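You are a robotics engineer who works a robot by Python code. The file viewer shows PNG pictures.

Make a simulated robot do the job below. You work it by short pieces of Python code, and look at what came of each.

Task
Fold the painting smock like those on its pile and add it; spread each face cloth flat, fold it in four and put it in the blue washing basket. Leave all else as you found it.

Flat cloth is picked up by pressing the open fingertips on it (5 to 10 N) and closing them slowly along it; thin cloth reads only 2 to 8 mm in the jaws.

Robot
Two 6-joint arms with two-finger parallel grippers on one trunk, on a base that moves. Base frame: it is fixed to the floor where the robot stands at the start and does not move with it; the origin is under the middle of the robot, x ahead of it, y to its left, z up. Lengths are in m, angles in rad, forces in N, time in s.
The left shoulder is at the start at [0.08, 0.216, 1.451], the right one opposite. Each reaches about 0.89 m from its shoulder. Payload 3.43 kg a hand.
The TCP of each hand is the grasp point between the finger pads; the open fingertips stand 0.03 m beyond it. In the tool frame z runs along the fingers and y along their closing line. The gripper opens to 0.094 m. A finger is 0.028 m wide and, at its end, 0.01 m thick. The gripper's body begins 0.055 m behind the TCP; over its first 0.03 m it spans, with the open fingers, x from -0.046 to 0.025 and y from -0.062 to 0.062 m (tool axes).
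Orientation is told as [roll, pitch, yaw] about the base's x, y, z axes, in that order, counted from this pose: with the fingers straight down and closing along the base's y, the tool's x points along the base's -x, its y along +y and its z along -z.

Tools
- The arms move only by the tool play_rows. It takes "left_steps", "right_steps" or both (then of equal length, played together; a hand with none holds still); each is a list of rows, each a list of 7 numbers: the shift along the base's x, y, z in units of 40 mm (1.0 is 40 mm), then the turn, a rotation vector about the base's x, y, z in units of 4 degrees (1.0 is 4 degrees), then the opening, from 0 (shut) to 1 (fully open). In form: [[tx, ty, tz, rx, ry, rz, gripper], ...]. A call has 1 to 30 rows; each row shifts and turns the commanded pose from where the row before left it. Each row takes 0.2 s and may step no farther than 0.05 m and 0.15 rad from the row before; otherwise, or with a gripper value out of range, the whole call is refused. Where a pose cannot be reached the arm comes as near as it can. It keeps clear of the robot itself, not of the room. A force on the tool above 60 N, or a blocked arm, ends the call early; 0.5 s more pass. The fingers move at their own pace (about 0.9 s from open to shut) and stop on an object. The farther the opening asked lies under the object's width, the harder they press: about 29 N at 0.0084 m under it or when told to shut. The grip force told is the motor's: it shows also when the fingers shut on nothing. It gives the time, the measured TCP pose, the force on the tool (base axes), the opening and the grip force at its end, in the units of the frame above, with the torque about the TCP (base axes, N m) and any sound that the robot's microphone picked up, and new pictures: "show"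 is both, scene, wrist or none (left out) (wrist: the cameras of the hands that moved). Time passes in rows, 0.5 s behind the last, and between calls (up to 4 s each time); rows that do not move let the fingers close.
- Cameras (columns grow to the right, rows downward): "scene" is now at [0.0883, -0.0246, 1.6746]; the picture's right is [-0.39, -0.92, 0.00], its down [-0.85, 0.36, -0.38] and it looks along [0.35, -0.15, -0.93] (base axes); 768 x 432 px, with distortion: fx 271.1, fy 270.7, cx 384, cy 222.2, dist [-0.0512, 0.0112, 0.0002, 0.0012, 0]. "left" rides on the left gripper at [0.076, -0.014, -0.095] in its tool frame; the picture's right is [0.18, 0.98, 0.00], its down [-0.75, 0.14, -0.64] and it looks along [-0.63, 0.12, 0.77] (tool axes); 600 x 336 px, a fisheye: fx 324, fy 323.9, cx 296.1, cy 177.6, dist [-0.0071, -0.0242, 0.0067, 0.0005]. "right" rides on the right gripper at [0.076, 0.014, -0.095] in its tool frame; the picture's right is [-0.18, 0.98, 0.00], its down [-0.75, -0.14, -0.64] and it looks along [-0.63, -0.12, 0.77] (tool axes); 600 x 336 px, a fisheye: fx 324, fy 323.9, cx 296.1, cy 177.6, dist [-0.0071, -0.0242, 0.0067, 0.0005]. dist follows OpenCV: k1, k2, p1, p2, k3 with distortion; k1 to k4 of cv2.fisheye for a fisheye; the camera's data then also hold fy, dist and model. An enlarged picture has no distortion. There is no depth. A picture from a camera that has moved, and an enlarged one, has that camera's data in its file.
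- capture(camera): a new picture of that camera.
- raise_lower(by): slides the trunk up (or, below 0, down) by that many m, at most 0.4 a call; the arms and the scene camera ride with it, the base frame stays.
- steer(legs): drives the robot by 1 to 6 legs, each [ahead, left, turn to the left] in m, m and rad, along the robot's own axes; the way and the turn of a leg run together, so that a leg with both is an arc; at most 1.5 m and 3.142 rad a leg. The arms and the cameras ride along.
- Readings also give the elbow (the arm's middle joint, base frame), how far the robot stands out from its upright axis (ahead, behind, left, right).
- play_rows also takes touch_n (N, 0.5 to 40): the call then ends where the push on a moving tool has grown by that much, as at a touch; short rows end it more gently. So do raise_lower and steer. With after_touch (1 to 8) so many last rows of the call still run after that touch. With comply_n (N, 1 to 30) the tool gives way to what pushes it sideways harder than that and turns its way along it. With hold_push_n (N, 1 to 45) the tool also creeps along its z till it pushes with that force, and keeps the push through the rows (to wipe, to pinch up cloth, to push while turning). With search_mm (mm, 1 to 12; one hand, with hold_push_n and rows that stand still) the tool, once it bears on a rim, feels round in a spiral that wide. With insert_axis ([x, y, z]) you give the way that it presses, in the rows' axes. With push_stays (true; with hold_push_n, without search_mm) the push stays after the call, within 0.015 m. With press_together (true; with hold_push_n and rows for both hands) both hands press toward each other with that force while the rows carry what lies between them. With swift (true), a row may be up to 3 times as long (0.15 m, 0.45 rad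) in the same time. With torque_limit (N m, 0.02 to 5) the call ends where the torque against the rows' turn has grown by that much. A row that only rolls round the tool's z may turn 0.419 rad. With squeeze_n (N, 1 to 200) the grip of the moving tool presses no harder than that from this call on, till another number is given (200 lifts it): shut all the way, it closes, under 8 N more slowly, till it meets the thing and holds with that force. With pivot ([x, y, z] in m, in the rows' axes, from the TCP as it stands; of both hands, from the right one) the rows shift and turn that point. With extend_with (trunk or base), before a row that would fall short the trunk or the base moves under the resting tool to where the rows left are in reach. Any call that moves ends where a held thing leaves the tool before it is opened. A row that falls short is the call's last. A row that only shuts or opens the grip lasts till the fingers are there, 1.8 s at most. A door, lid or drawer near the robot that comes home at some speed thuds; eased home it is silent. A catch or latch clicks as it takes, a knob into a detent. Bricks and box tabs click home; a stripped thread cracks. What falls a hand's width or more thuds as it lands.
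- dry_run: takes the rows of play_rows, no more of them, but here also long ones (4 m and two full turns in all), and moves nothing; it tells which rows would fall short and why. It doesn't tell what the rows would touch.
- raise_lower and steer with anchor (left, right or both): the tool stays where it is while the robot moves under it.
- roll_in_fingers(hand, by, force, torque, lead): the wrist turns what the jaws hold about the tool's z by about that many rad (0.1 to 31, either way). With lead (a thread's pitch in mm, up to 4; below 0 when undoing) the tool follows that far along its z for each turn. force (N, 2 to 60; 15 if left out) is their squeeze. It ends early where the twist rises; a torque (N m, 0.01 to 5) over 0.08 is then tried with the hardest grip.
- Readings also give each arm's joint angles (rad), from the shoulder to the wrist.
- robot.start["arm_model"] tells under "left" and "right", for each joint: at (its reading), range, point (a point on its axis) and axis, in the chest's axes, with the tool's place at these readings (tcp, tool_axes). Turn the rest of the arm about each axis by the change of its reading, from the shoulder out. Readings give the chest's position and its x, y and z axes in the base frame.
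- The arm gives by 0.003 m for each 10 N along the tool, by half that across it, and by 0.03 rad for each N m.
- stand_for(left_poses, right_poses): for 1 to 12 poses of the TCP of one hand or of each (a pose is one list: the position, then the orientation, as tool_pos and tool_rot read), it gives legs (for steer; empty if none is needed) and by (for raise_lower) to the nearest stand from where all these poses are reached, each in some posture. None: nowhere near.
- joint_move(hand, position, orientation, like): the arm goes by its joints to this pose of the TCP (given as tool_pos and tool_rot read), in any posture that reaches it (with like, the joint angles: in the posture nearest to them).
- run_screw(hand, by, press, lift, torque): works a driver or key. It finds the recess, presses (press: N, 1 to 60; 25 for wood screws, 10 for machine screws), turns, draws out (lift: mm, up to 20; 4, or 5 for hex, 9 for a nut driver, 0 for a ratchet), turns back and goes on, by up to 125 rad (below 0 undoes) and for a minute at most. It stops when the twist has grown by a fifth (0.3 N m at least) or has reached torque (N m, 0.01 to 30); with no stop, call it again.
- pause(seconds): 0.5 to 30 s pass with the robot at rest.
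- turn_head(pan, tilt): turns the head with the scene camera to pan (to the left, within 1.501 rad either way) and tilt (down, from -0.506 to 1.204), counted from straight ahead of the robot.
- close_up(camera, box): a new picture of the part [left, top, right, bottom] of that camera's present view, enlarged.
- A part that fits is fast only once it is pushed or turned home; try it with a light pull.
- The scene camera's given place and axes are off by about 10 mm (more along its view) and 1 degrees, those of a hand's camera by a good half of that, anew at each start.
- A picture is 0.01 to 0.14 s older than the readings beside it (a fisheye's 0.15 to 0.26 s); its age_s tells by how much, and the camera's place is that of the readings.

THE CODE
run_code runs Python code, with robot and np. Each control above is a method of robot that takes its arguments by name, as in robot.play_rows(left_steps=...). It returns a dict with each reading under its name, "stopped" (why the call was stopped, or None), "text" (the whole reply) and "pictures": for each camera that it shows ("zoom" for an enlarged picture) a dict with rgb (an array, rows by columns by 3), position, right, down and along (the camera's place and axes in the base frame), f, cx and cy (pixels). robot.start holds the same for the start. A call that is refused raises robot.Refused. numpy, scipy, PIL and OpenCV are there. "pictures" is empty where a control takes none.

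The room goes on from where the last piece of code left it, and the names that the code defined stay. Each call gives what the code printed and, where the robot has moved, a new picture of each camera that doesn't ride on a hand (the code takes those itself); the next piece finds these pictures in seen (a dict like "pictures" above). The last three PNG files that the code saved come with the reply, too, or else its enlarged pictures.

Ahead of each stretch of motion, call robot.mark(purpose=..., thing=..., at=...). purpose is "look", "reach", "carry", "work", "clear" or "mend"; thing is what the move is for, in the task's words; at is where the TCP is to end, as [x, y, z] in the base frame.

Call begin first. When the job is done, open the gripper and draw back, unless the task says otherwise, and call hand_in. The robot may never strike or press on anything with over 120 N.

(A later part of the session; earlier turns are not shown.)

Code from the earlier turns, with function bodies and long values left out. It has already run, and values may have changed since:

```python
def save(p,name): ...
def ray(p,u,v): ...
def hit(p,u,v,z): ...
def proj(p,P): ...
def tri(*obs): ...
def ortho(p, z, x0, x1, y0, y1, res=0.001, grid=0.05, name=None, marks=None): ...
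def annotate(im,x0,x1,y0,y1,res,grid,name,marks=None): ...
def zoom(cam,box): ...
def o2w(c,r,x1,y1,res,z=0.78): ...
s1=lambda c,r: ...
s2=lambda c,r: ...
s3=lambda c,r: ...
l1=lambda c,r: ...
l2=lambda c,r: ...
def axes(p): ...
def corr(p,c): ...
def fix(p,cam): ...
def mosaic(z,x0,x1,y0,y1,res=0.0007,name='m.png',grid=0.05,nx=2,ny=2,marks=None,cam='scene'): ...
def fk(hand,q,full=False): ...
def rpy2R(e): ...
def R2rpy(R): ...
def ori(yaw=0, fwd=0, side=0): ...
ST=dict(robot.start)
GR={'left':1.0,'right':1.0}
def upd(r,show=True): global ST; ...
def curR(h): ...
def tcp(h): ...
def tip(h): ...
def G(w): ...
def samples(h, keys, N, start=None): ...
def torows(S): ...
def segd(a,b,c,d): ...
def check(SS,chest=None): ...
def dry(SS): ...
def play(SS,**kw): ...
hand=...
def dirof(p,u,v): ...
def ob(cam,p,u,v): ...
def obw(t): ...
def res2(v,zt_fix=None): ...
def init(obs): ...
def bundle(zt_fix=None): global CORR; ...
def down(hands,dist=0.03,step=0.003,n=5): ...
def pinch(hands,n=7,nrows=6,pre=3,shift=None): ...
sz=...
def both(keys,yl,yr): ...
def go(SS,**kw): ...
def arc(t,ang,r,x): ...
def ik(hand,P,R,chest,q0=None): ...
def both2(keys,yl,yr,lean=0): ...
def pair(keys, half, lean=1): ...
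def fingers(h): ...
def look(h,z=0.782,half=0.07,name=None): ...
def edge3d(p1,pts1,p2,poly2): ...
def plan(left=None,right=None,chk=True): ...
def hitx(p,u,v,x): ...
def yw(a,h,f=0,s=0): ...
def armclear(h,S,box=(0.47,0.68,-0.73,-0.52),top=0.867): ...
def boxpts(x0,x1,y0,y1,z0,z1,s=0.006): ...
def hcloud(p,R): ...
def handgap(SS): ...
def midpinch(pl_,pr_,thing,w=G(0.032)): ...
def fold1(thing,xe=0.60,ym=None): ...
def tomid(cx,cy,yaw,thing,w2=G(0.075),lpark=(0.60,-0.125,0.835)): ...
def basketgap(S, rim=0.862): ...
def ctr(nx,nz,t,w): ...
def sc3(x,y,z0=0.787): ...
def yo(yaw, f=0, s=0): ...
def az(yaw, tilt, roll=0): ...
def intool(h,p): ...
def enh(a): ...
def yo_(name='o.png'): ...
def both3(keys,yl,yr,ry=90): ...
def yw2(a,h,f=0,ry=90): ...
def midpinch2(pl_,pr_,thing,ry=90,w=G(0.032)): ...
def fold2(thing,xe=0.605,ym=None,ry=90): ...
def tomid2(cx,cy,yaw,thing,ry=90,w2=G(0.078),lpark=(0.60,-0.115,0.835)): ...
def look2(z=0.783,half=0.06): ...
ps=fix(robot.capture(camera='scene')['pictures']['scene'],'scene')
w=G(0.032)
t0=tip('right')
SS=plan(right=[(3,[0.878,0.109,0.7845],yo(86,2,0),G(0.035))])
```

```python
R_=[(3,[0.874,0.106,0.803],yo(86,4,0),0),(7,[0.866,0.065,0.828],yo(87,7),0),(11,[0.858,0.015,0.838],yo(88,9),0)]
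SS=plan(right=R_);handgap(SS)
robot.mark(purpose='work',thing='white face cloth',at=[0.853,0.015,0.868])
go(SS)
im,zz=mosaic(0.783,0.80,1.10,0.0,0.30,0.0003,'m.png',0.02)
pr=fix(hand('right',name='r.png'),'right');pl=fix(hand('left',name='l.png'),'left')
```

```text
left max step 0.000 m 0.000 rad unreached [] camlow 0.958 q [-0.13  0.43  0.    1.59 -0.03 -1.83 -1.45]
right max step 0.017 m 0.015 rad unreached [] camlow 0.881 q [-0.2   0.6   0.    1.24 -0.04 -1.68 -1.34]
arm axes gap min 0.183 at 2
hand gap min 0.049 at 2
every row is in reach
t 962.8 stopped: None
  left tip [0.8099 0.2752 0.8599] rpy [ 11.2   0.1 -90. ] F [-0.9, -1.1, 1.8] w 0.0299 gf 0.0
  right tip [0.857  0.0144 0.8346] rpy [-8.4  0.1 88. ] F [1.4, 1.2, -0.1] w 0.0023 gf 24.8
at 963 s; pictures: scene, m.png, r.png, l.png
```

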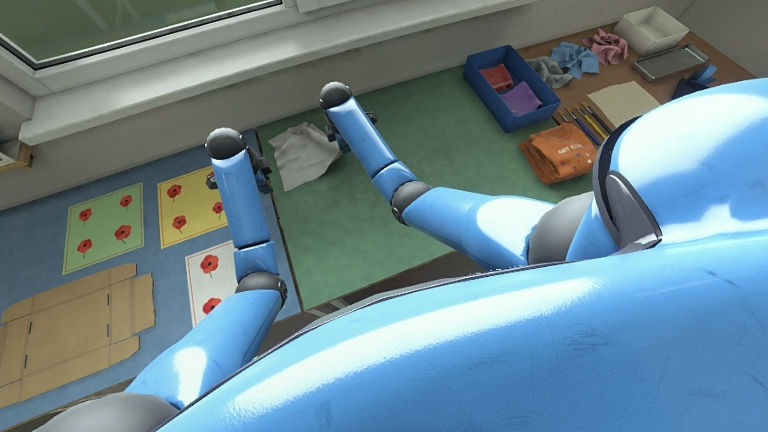

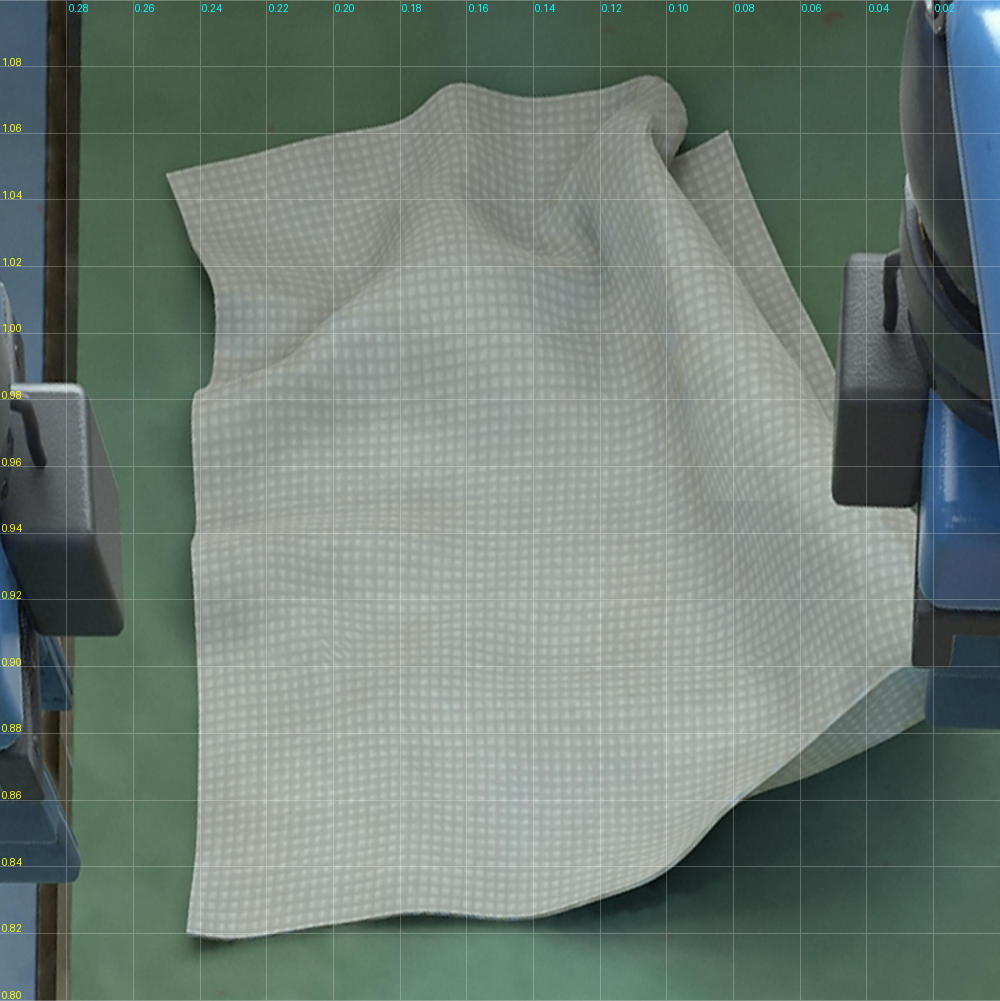

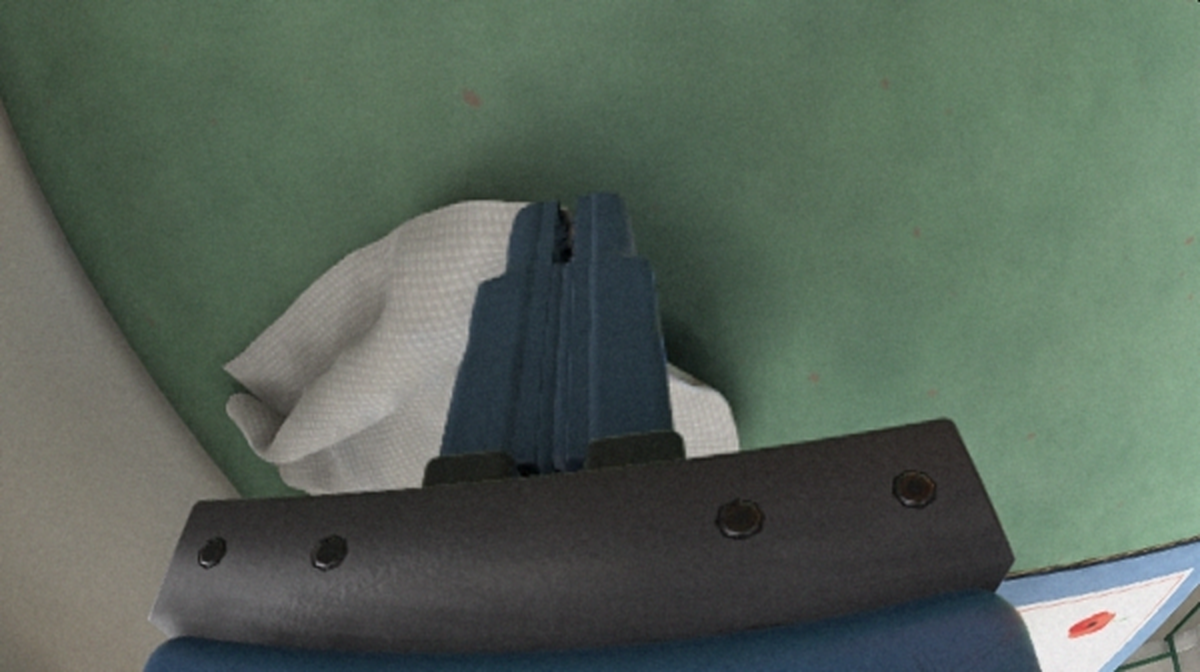

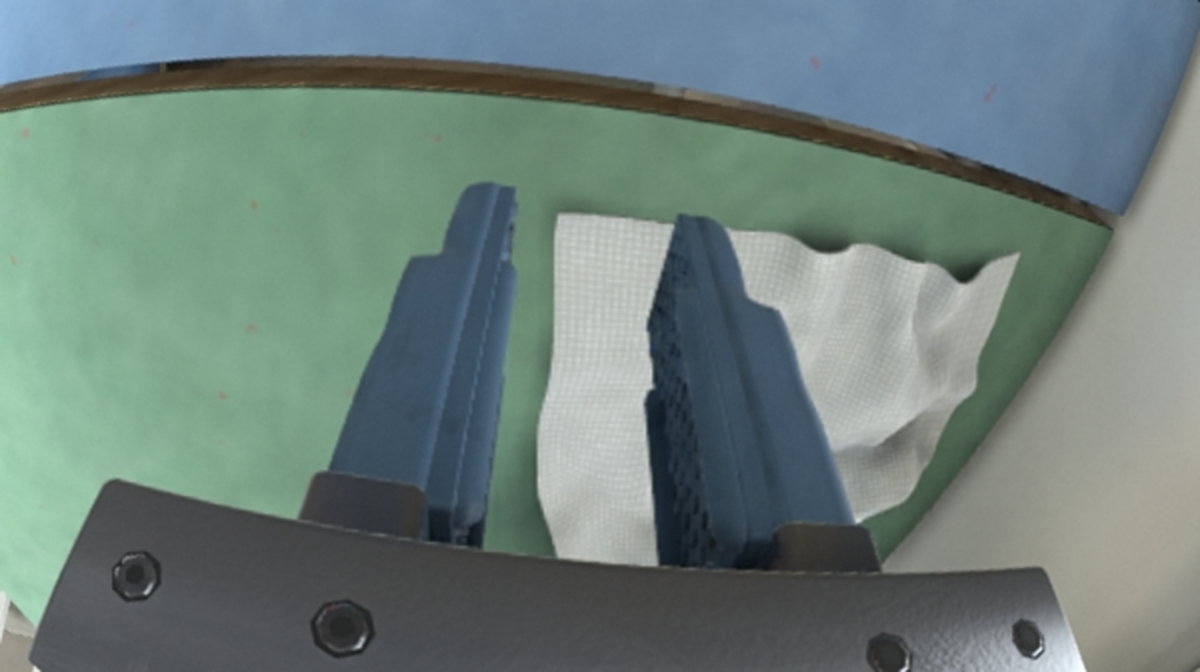

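```python
print(hit(pl,557/2,212/2,0.783), hit(pl,557/2,212/2,0.786))
w=G(0.035)
L=[(4,[0.824,0.245,0.815],yw(-4,'left',4),w),(6,[0.8295,0.238,0.796],yw(-5,'left',2),w),(8,[0.830,0.2375,0.7855],yw(-5,'left',2),w)]
SS=plan(left=L);handgap(SS)
robot.mark(purpose='reach',thing='white face cloth',at=[0.829,0.2375,0.812])
go(SS)
p=look('left',z=0.7825,half=0.05)
```

```text
[0.82025892 0.24467786 0.783     ] [0.81955412 0.24626629 0.786     ]
left max step 0.019 m 0.048 rad unreached [] camlow 0.885 q [-0.18  0.58  0.    1.12 -0.   -1.66 -1.48]
right max step 0.000 m 0.000 rad unreached [] camlow 0.933 q [-0.2   0.6   0.    1.23 -0.04 -1.68 -1.34]
arm axes gap min 0.223 at 8
hand gap min 0.101 at 8
every row is in reach
t 964.8 stopped: None
  left tip [0.8303 0.2377 0.7852] rpy [  1.6   0.1 -94.8] F [0.4, -0.9, 0.9] w 0.0359 gf 0.1
  right tip [0.8571 0.0146 0.8344] rpy [-8.4  0.2 88. ] F [1.3, 1.1, -0.2] w 0.0023 gf 24.9
at 965 s; pictures: scene, ol.png
```

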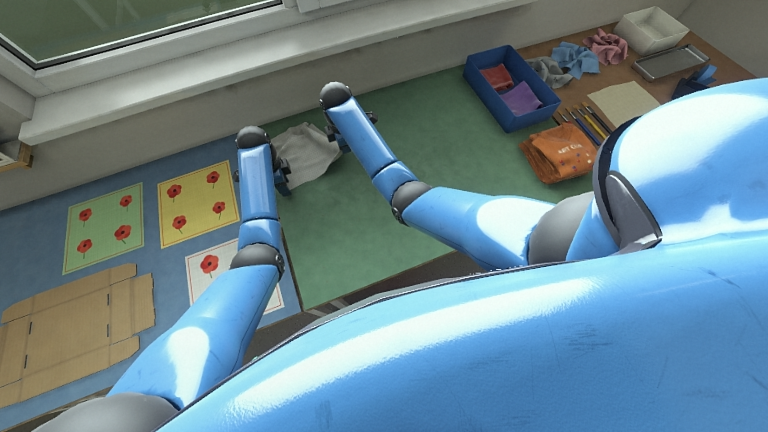

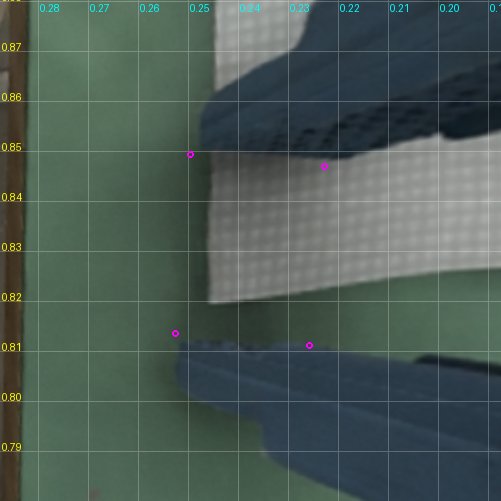

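```python
robot.mark(purpose='work',thing='white face cloth',at=[0.829,0.2375,0.811])
pinch(['left'],n=8,nrows=5,pre=2)
ql=sz([240,60,360,160],'l.png','left')
```

```text
t 972.4 stopped: None
  left tip [0.8317 0.2368 0.7811] rpy [  2.2  -0.1 -94.9] F [2.3, -1.4, 8.1] w 0.0026 gf 12.8
  right tip [0.8562 0.0146 0.8345] rpy [-8.7  0.1 88. ] F [1.9, 1.0, 0.8] w 0.0023 gf 24.3
at 972 s; pictures: scene, l.png
```

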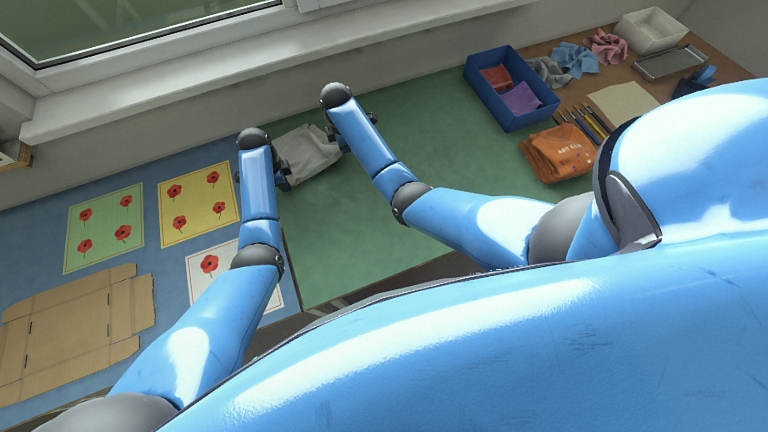

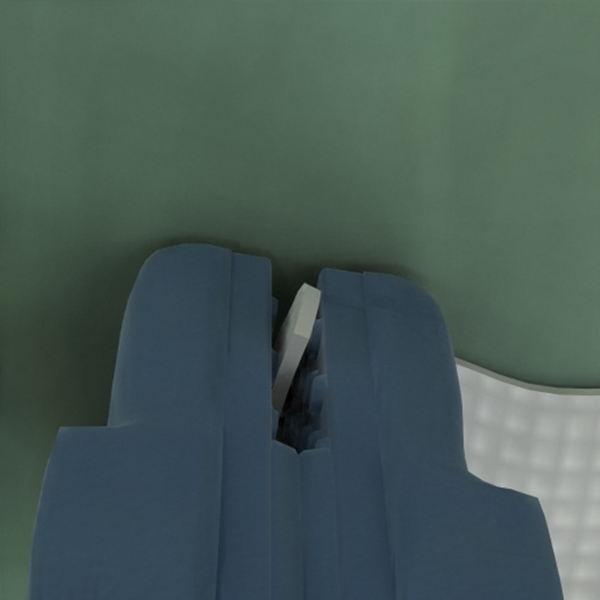

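```python
l,r_=tip('left'),tip('right')
L=[(2,l+[0,0,0.003],curR('left'),0),(5,[0.835,0.238,0.82],ori(-93,7),0),(10,[0.845,0.25,0.91],ori(-90,21),0),(15,[0.855,0.28,1.01],ori(-90,37),0),(19,[0.86,0.305,1.07],ori(-90,45),0)]
R_=[(2,r_+[0,0,0.001],curR('right'),0),(5,[0.855,0.016,0.845],ori(89,11),0),(10,[0.853,0.026,0.915],ori(90,22),0),(15,[0.857,0.054,1.012],ori(90,37),0),(19,[0.86,0.077,1.073],ori(90,45),0)]
SS=plan(left=L,right=R_);handgap(SS)
robot.mark(purpose='work',thing='white face cloth',at=[0.839,0.077,1.091])
go(SS)
c=proj(ps,[(tip('left')+tip('right'))/2-[0,0,0.12]])[0];qs=sz([c[0]-75,c[1]-55,c[0]+75,c[1]+55],'s.png')
pl=fix(hand('left',name='l.png'),'left');pr=fix(hand('right',name='r.png'),'right')
```

```text
left max step 0.021 m 0.060 rad unreached [] camlow 0.881 q [-0.07  0.48  0.    2.05 -0.05 -1.75 -1.53]
right max step 0.021 m 0.057 rad unreached [] camlow 0.933 q [-0.4   0.55  0.    1.92 -0.28 -1.72 -1.33]
arm axes gap min 0.222 at 6
hand gap min 0.101 at 2
every row is in reach
t 976.7 stopped: None
  left tip [0.8584 0.3052 1.0652] rpy [ 44.5   0.1 -90. ] F [0.0, -3.8, -0.7] w 0.0026 gf 12.9
  right tip [0.8607 0.077  1.0731] rpy [-45.2  -0.1  90. ] F [0.8, -0.8, 0.7] w 0.0023 gf 24.2
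at 978 s; pictures: scene, s.png, l.png, r.png
```

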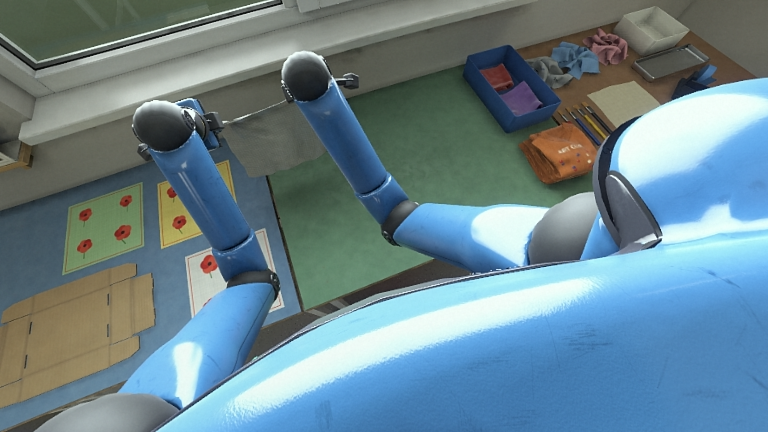

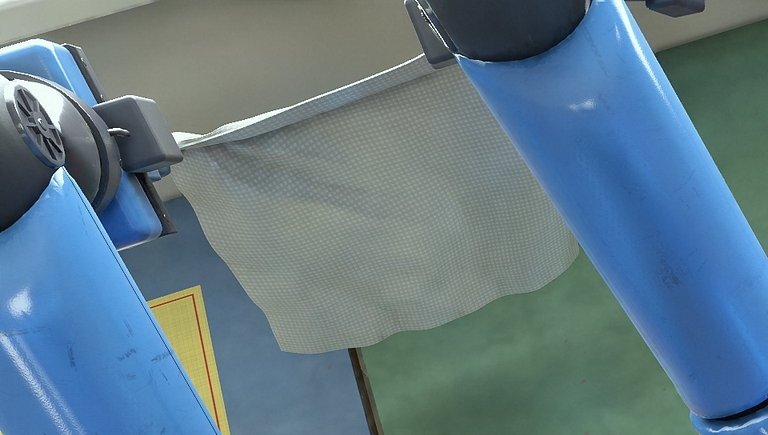

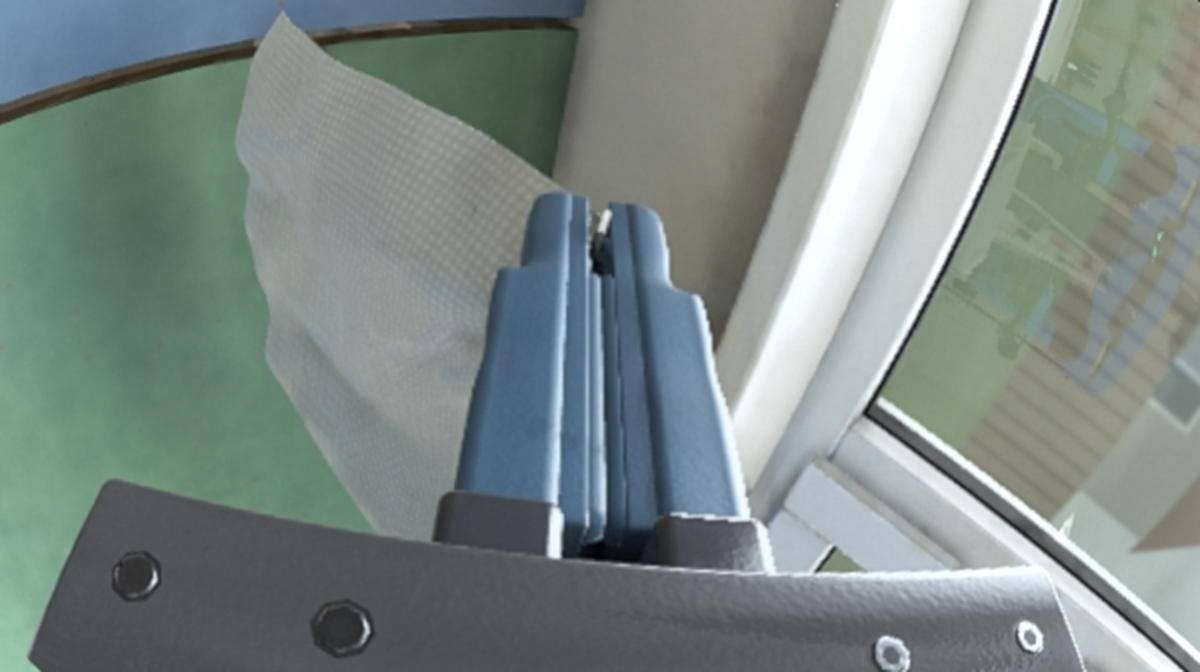

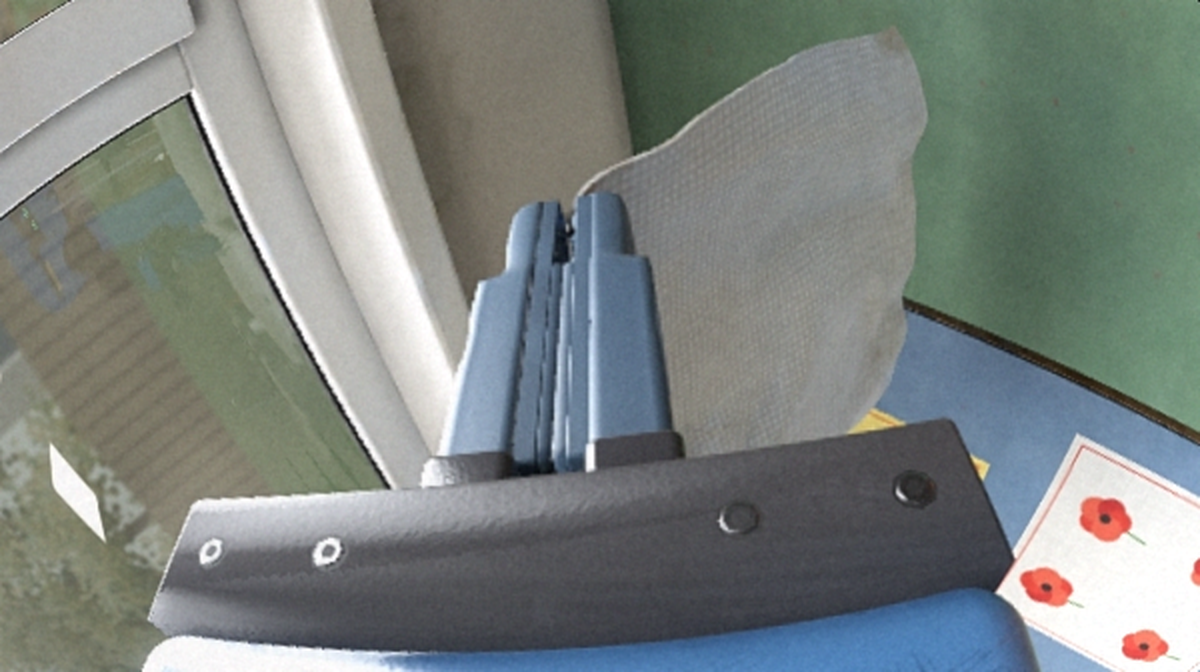

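```python
print(tri((qs,282,350),(pl,282/2,12/2)))
print(tri((qs,579,250),(pr,893/2,27/2)))
c=proj(ps,[tip('left')+[0,-0.06,-0.01]])[0];q2=sz([c[0]-30,c[1]-20,c[0]+30,c[1]+20],'s.png')
ql=sz([255,80,345,170],'l.png','left');qr=sz([245,70,335,160],'r.png','right')
```

```text
(array([0.8725, 0.3183, 0.8496]), [0.0022, 0.0022])
(array([0.8753, 0.0743, 0.8419]), [0.0011, 0.0011])
at 978 s; pictures: s.png, l.png, r.png
```

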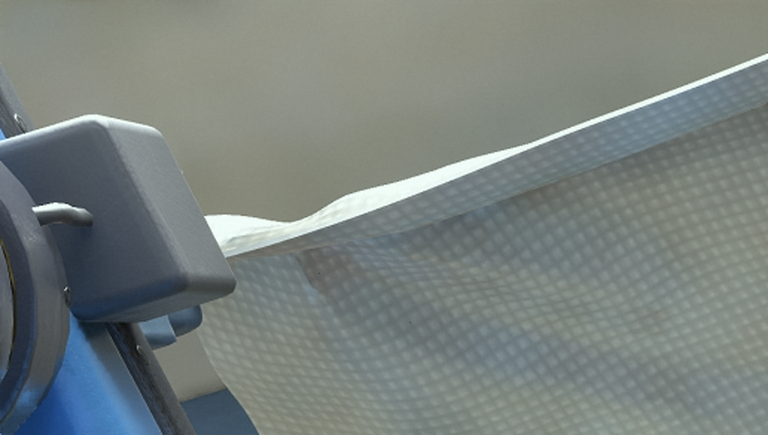

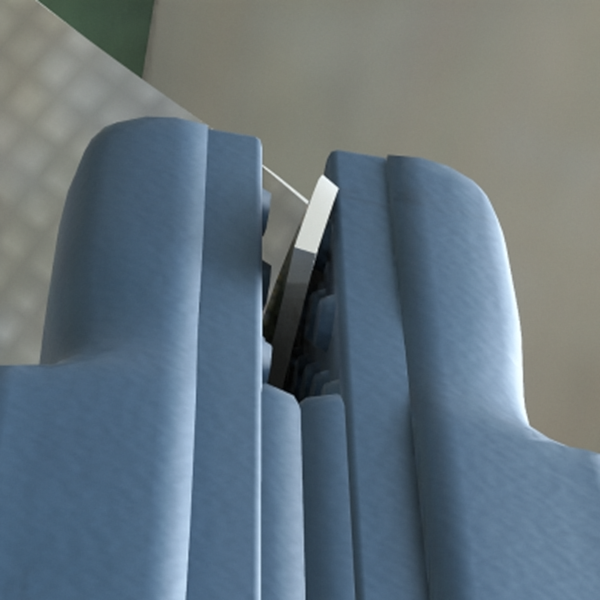

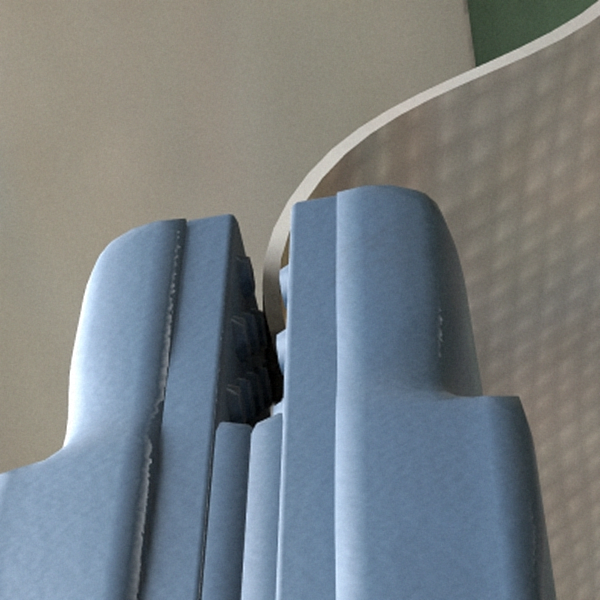

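```python
robot.mark(purpose='carry',thing='white face cloth',at=[0.866,-0.42,1.091])
r=upd(robot.steer(legs=[[0.026,-0.495,-0.0015]]))
print({k:v for k,v in r.items() if 'base' in k or 'chest' in k})
ps=fix(robot.capture(camera='scene')['pictures']['scene'],'scene')
c=proj(ps,[(tip('left')+tip('right'))/2-[0,0,0.12]])[0];qs=sz([c[0]-75,c[1]-55,c[0]+75,c[1]+55],'s.png')
pl=fix(hand('left',name='l.png'),'left');pr=fix(hand('right',name='r.png'),'right')
```

```text
t 981.3 stopped: None
  left tip [ 0.8857 -0.1807  1.0647] rpy [ 44.5   0.  -89.6] F [0.1, -2.2, 1.3] w 0.0026 gf 13.4
  right tip [ 0.8888 -0.409   1.0728] rpy [-45.2   0.   90.3] F [2.9, -0.7, 1.3] w 0.0023 gf 24.3
{'chest position': [0.2307, -0.3686, 1.3013], 'chest axes': [[1.0, 0.0067, -0.0002], [-0.0067, 1.0, -0.0017], [0.0002, 0.0017, 1.0]]}
at 983 s; pictures: scene, s.png, l.png, r.png
```

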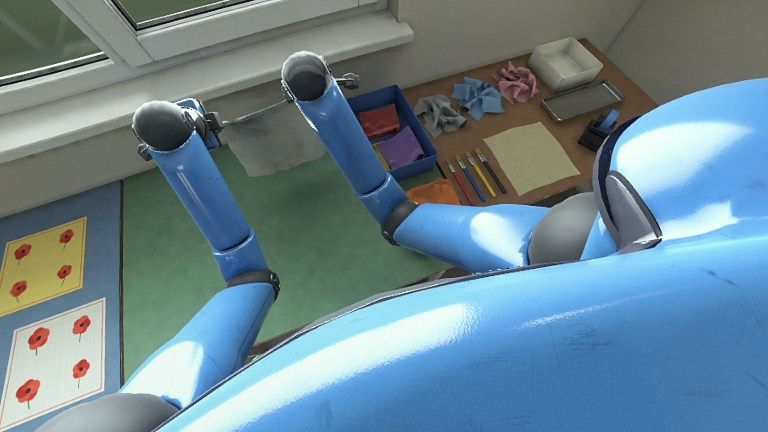

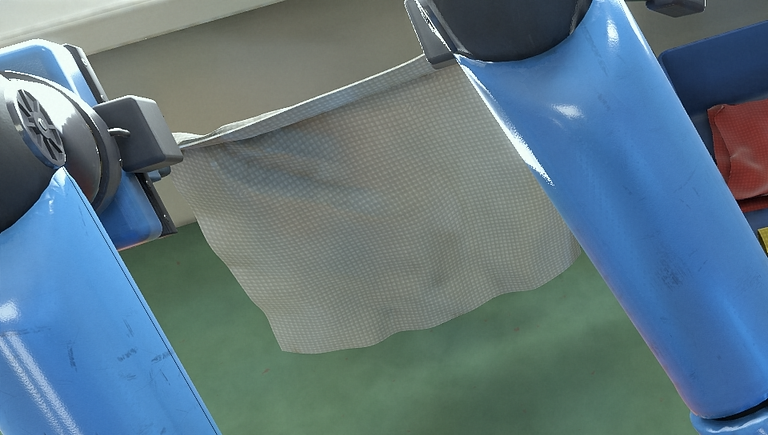

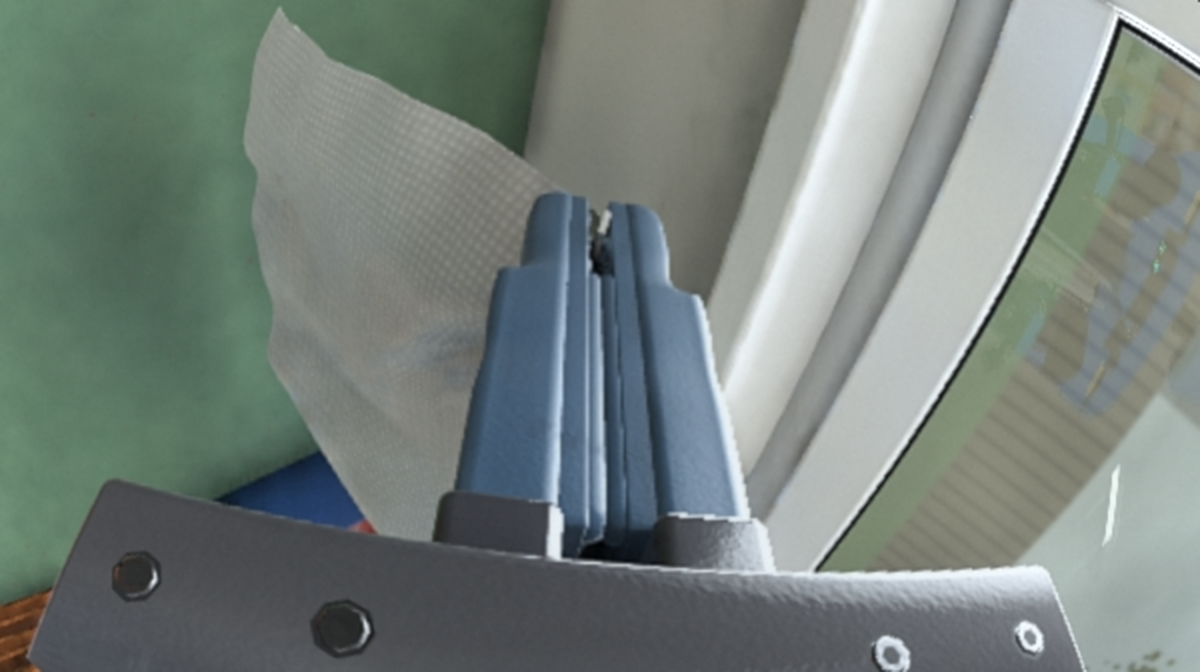

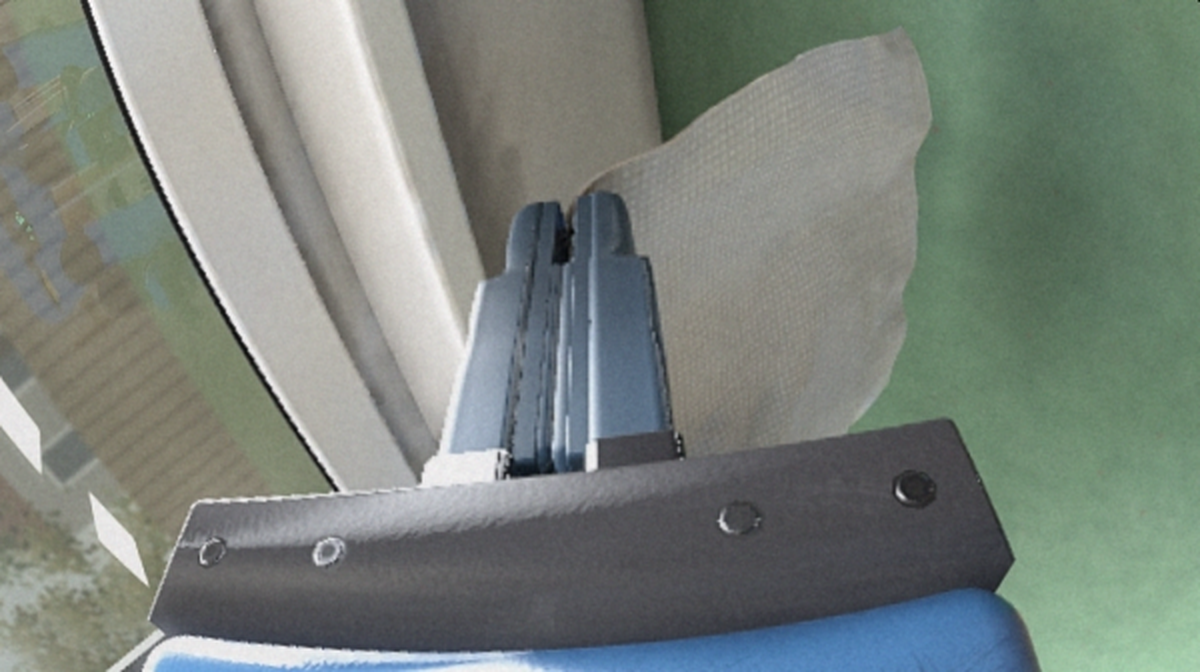

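```python
yl,yr=-0.181,-0.409
SS=plan(**both3([(3,.876,0,1.016,45,0),(6,.833,0,0.985,45,0),(10,.765,0,.922,44,0),(14,.682,0,.85,42,0),(17,.622,0,.82,40,0),(20,.586,0,.816,39,0)],yl,yr,90))
robot.mark(purpose='work',thing='white face cloth',at=[0.567,yr,0.839])
go(SS)
im,zz=mosaic(0.782,0.50,0.92,-0.50,-0.10,0.0005,'m.png',0.05)
pl=fix(hand('left',name='l.png'),'left');pr=fix(hand('right',name='r.png'),'right')
```

```text
left max step 0.029 m 0.013 rad unreached [] camlow 0.888 q [-0.22 -0.65  0.    2.36 -0.16 -1.05 -1.32]
right max step 0.029 m 0.013 rad unreached [] camlow 0.888 q [-0.94 -0.38  0.    2.21 -0.54 -1.42 -0.66]
arm axes gap min 0.228 at 9
every row is in reach
t 987.8 stopped: None
  left tip [ 0.5856 -0.1836  0.8161] rpy [ 39.   -0.1 -90.2] F [1.9, 1.0, 1.2] w 0.0026 gf 12.7
  right tip [ 0.5865 -0.411   0.8164] rpy [-38.9  -0.2  89.9] F [2.9, 2.0, 0.4] w 0.0023 gf 24.6
at 988 s; pictures: scene, m.png, l.png, r.png
```

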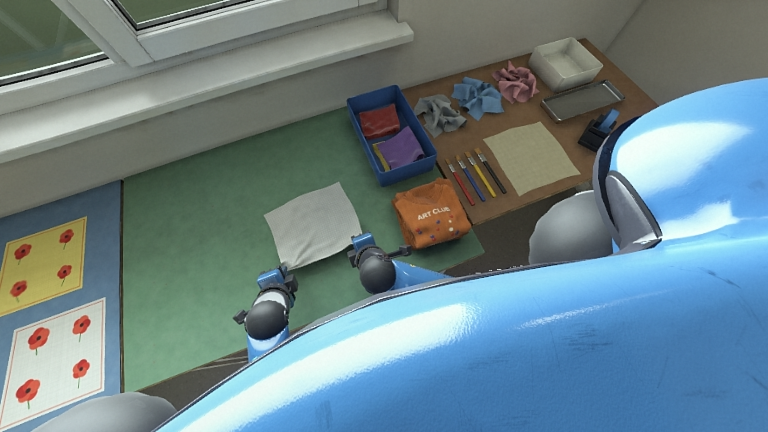

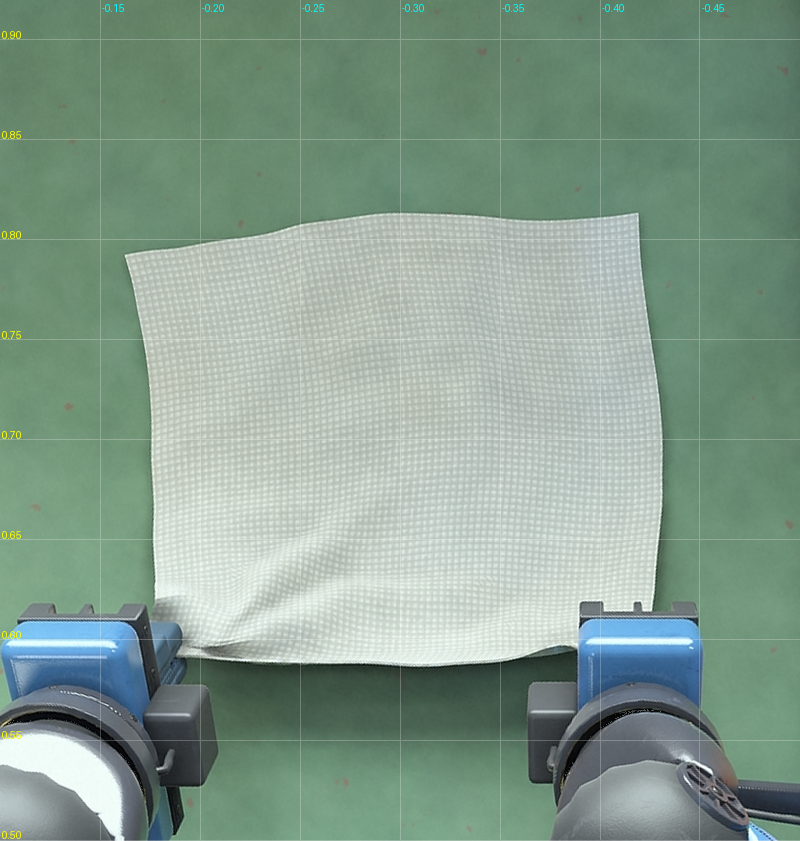

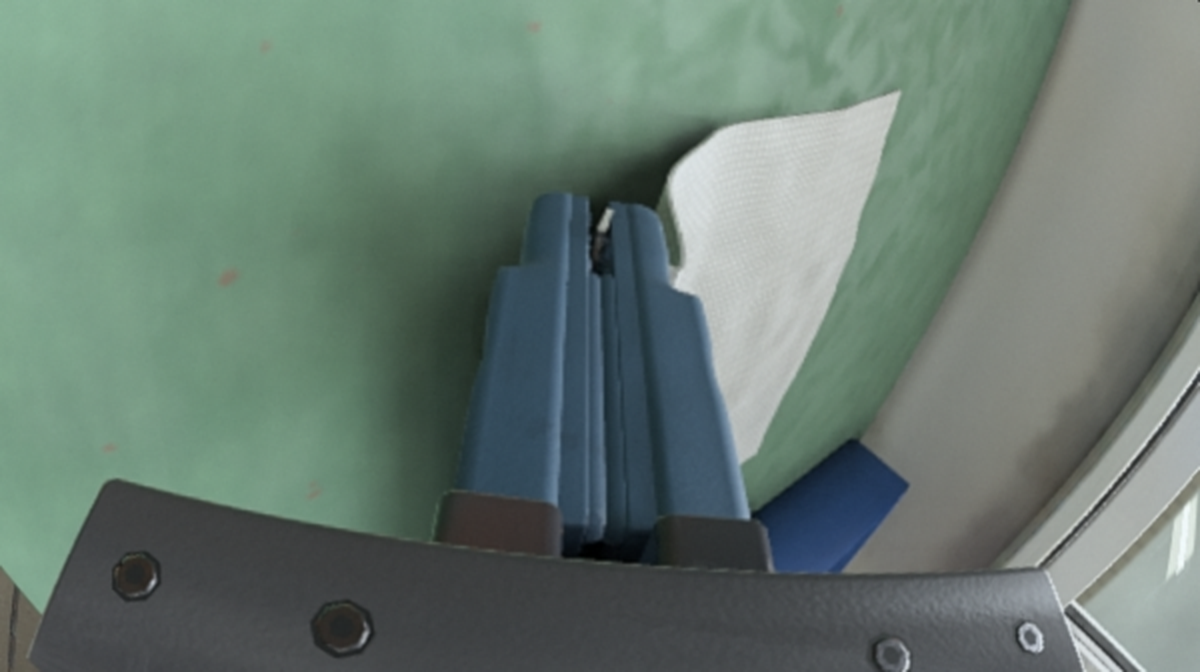

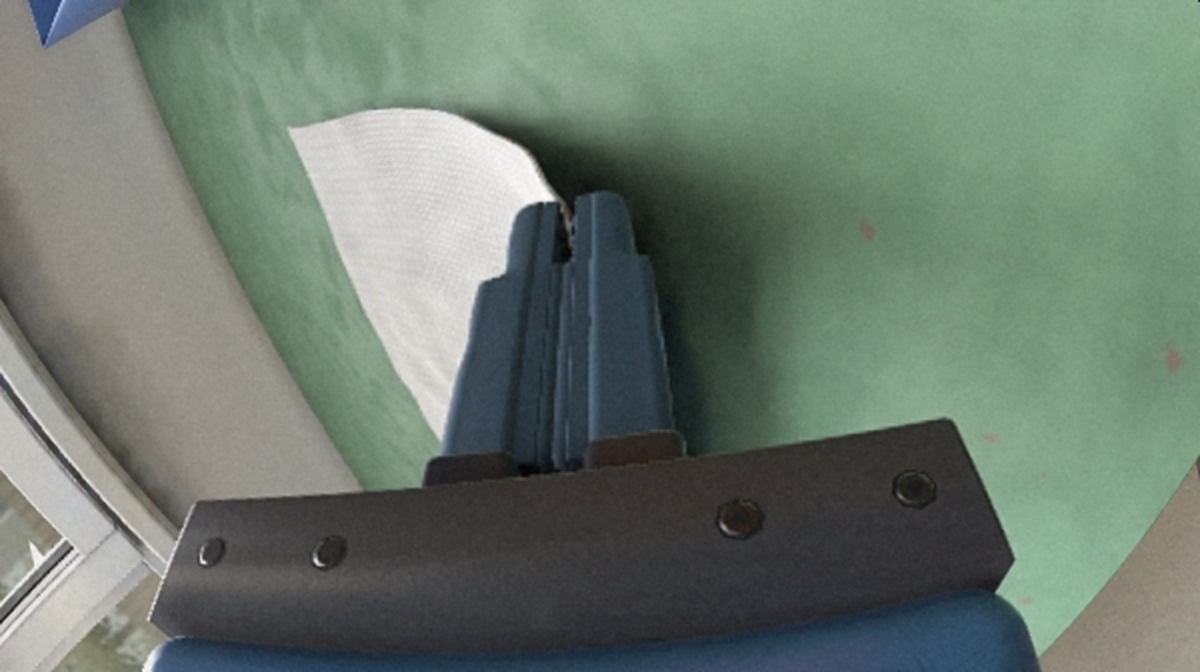

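```python
w=G(0.024);yl,yr=-0.1835,-0.411
SS=plan(**both3([(4,.584,0,.816,38,w),(5,.582,0,.816,38,w),(10,.542,0,.817,31,w)],yl,yr,90))
robot.mark(purpose='clear',thing='white face cloth',at=[0.527,yr,0.843])
go(SS)
im,zz=mosaic(0.782,0.50,0.86,-0.47,-0.13,0.0004,'m.png',0.02)
pl=fix(hand('left',name='l.png'),'left');pr=fix(hand('right',name='r.png'),'right')
```

```text
left max step 0.010 m 0.036 rad unreached [] camlow 0.888 q [-0.25 -0.7   0.    2.44 -0.13 -1.22 -1.31]
right max step 0.010 m 0.036 rad unreached [] camlow 0.888 q [-1.01 -0.39  0.    2.29 -0.45 -1.58 -0.64]
arm axes gap min 0.227 at 4
every row is in reach
t 991.0 stopped: None
  left tip [ 0.5426 -0.1823  0.8166] rpy [ 31.2   0.3 -89.9] F [3.3, -1.1, 1.2] w 0.0237 gf 0.1
  right tip [ 0.5423 -0.4104  0.8168] rpy [-31.3   0.1  90.1] F [3.1, 0.9, 2.0] w 0.0244 gf 0.0
at 991 s; pictures: scene, m.png, l.png, r.png
```

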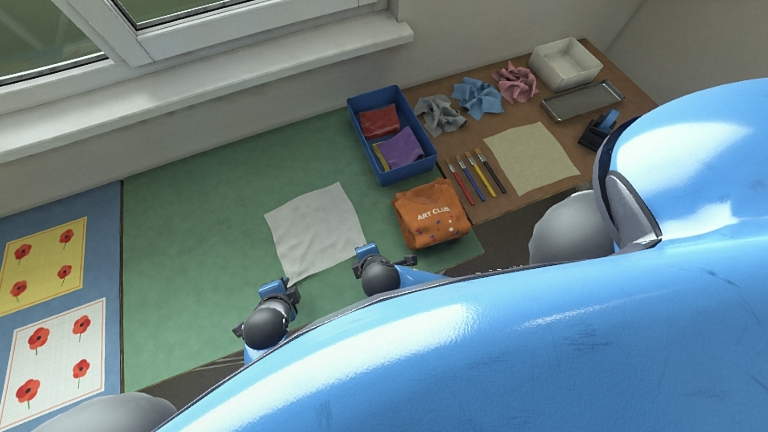

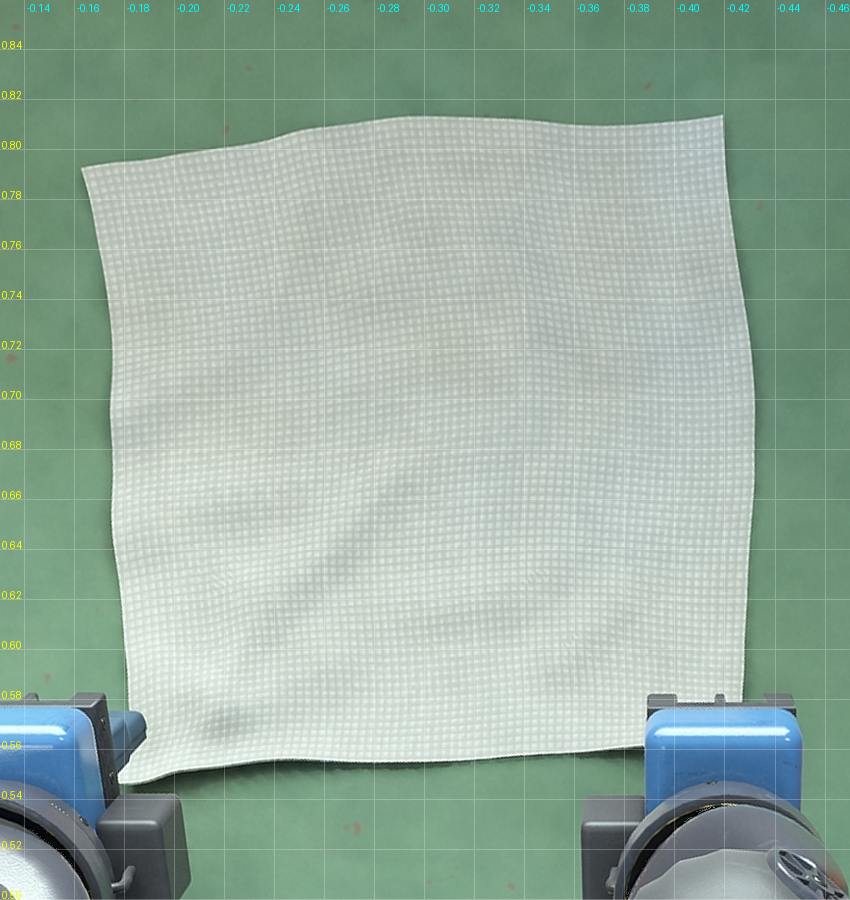

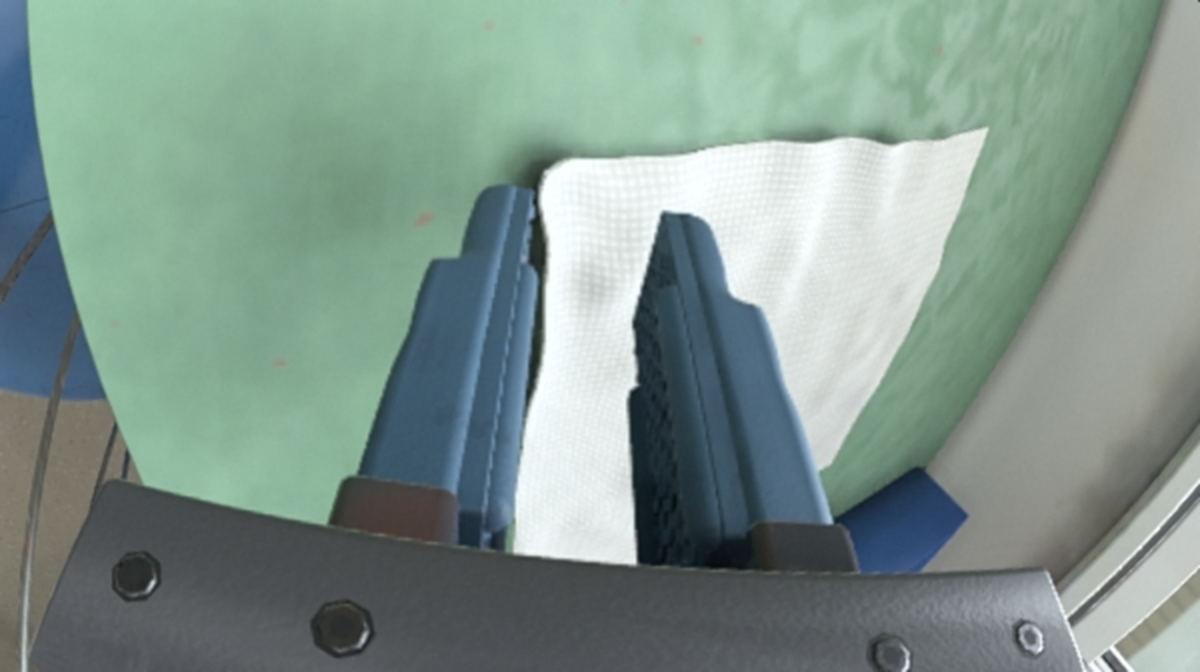

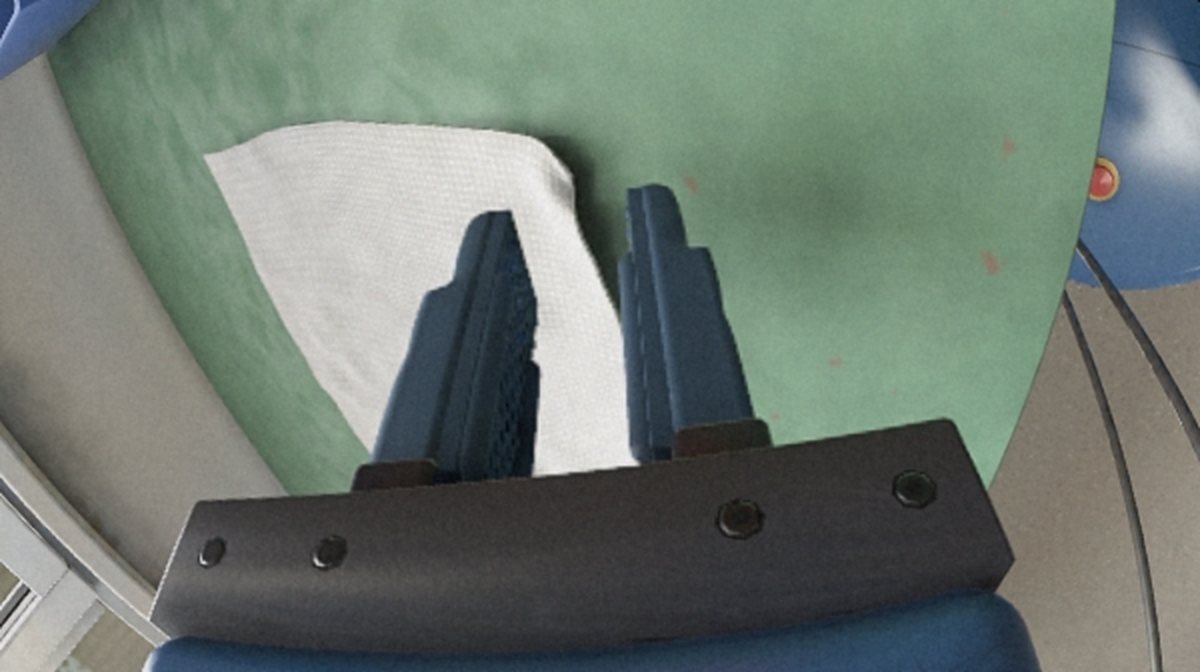

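```python
qr=sz([240,50,330,140],'r.png','right');ql=sz([245,55,335,145],'l.png','left')
A=ortho(pr,0.782,0.52,0.84,-0.47,-0.31,0.0004,0.02,'o.png')
print(hit(pr,204/2,154/2,0.782),hit(pl,988/2,128/2,0.782))
```

```text
[ 0.80532767 -0.41692127  0.782     ] [ 0.79269429 -0.16012683  0.782     ]
at 991 s; pictures: r.png, l.png, o.png
```

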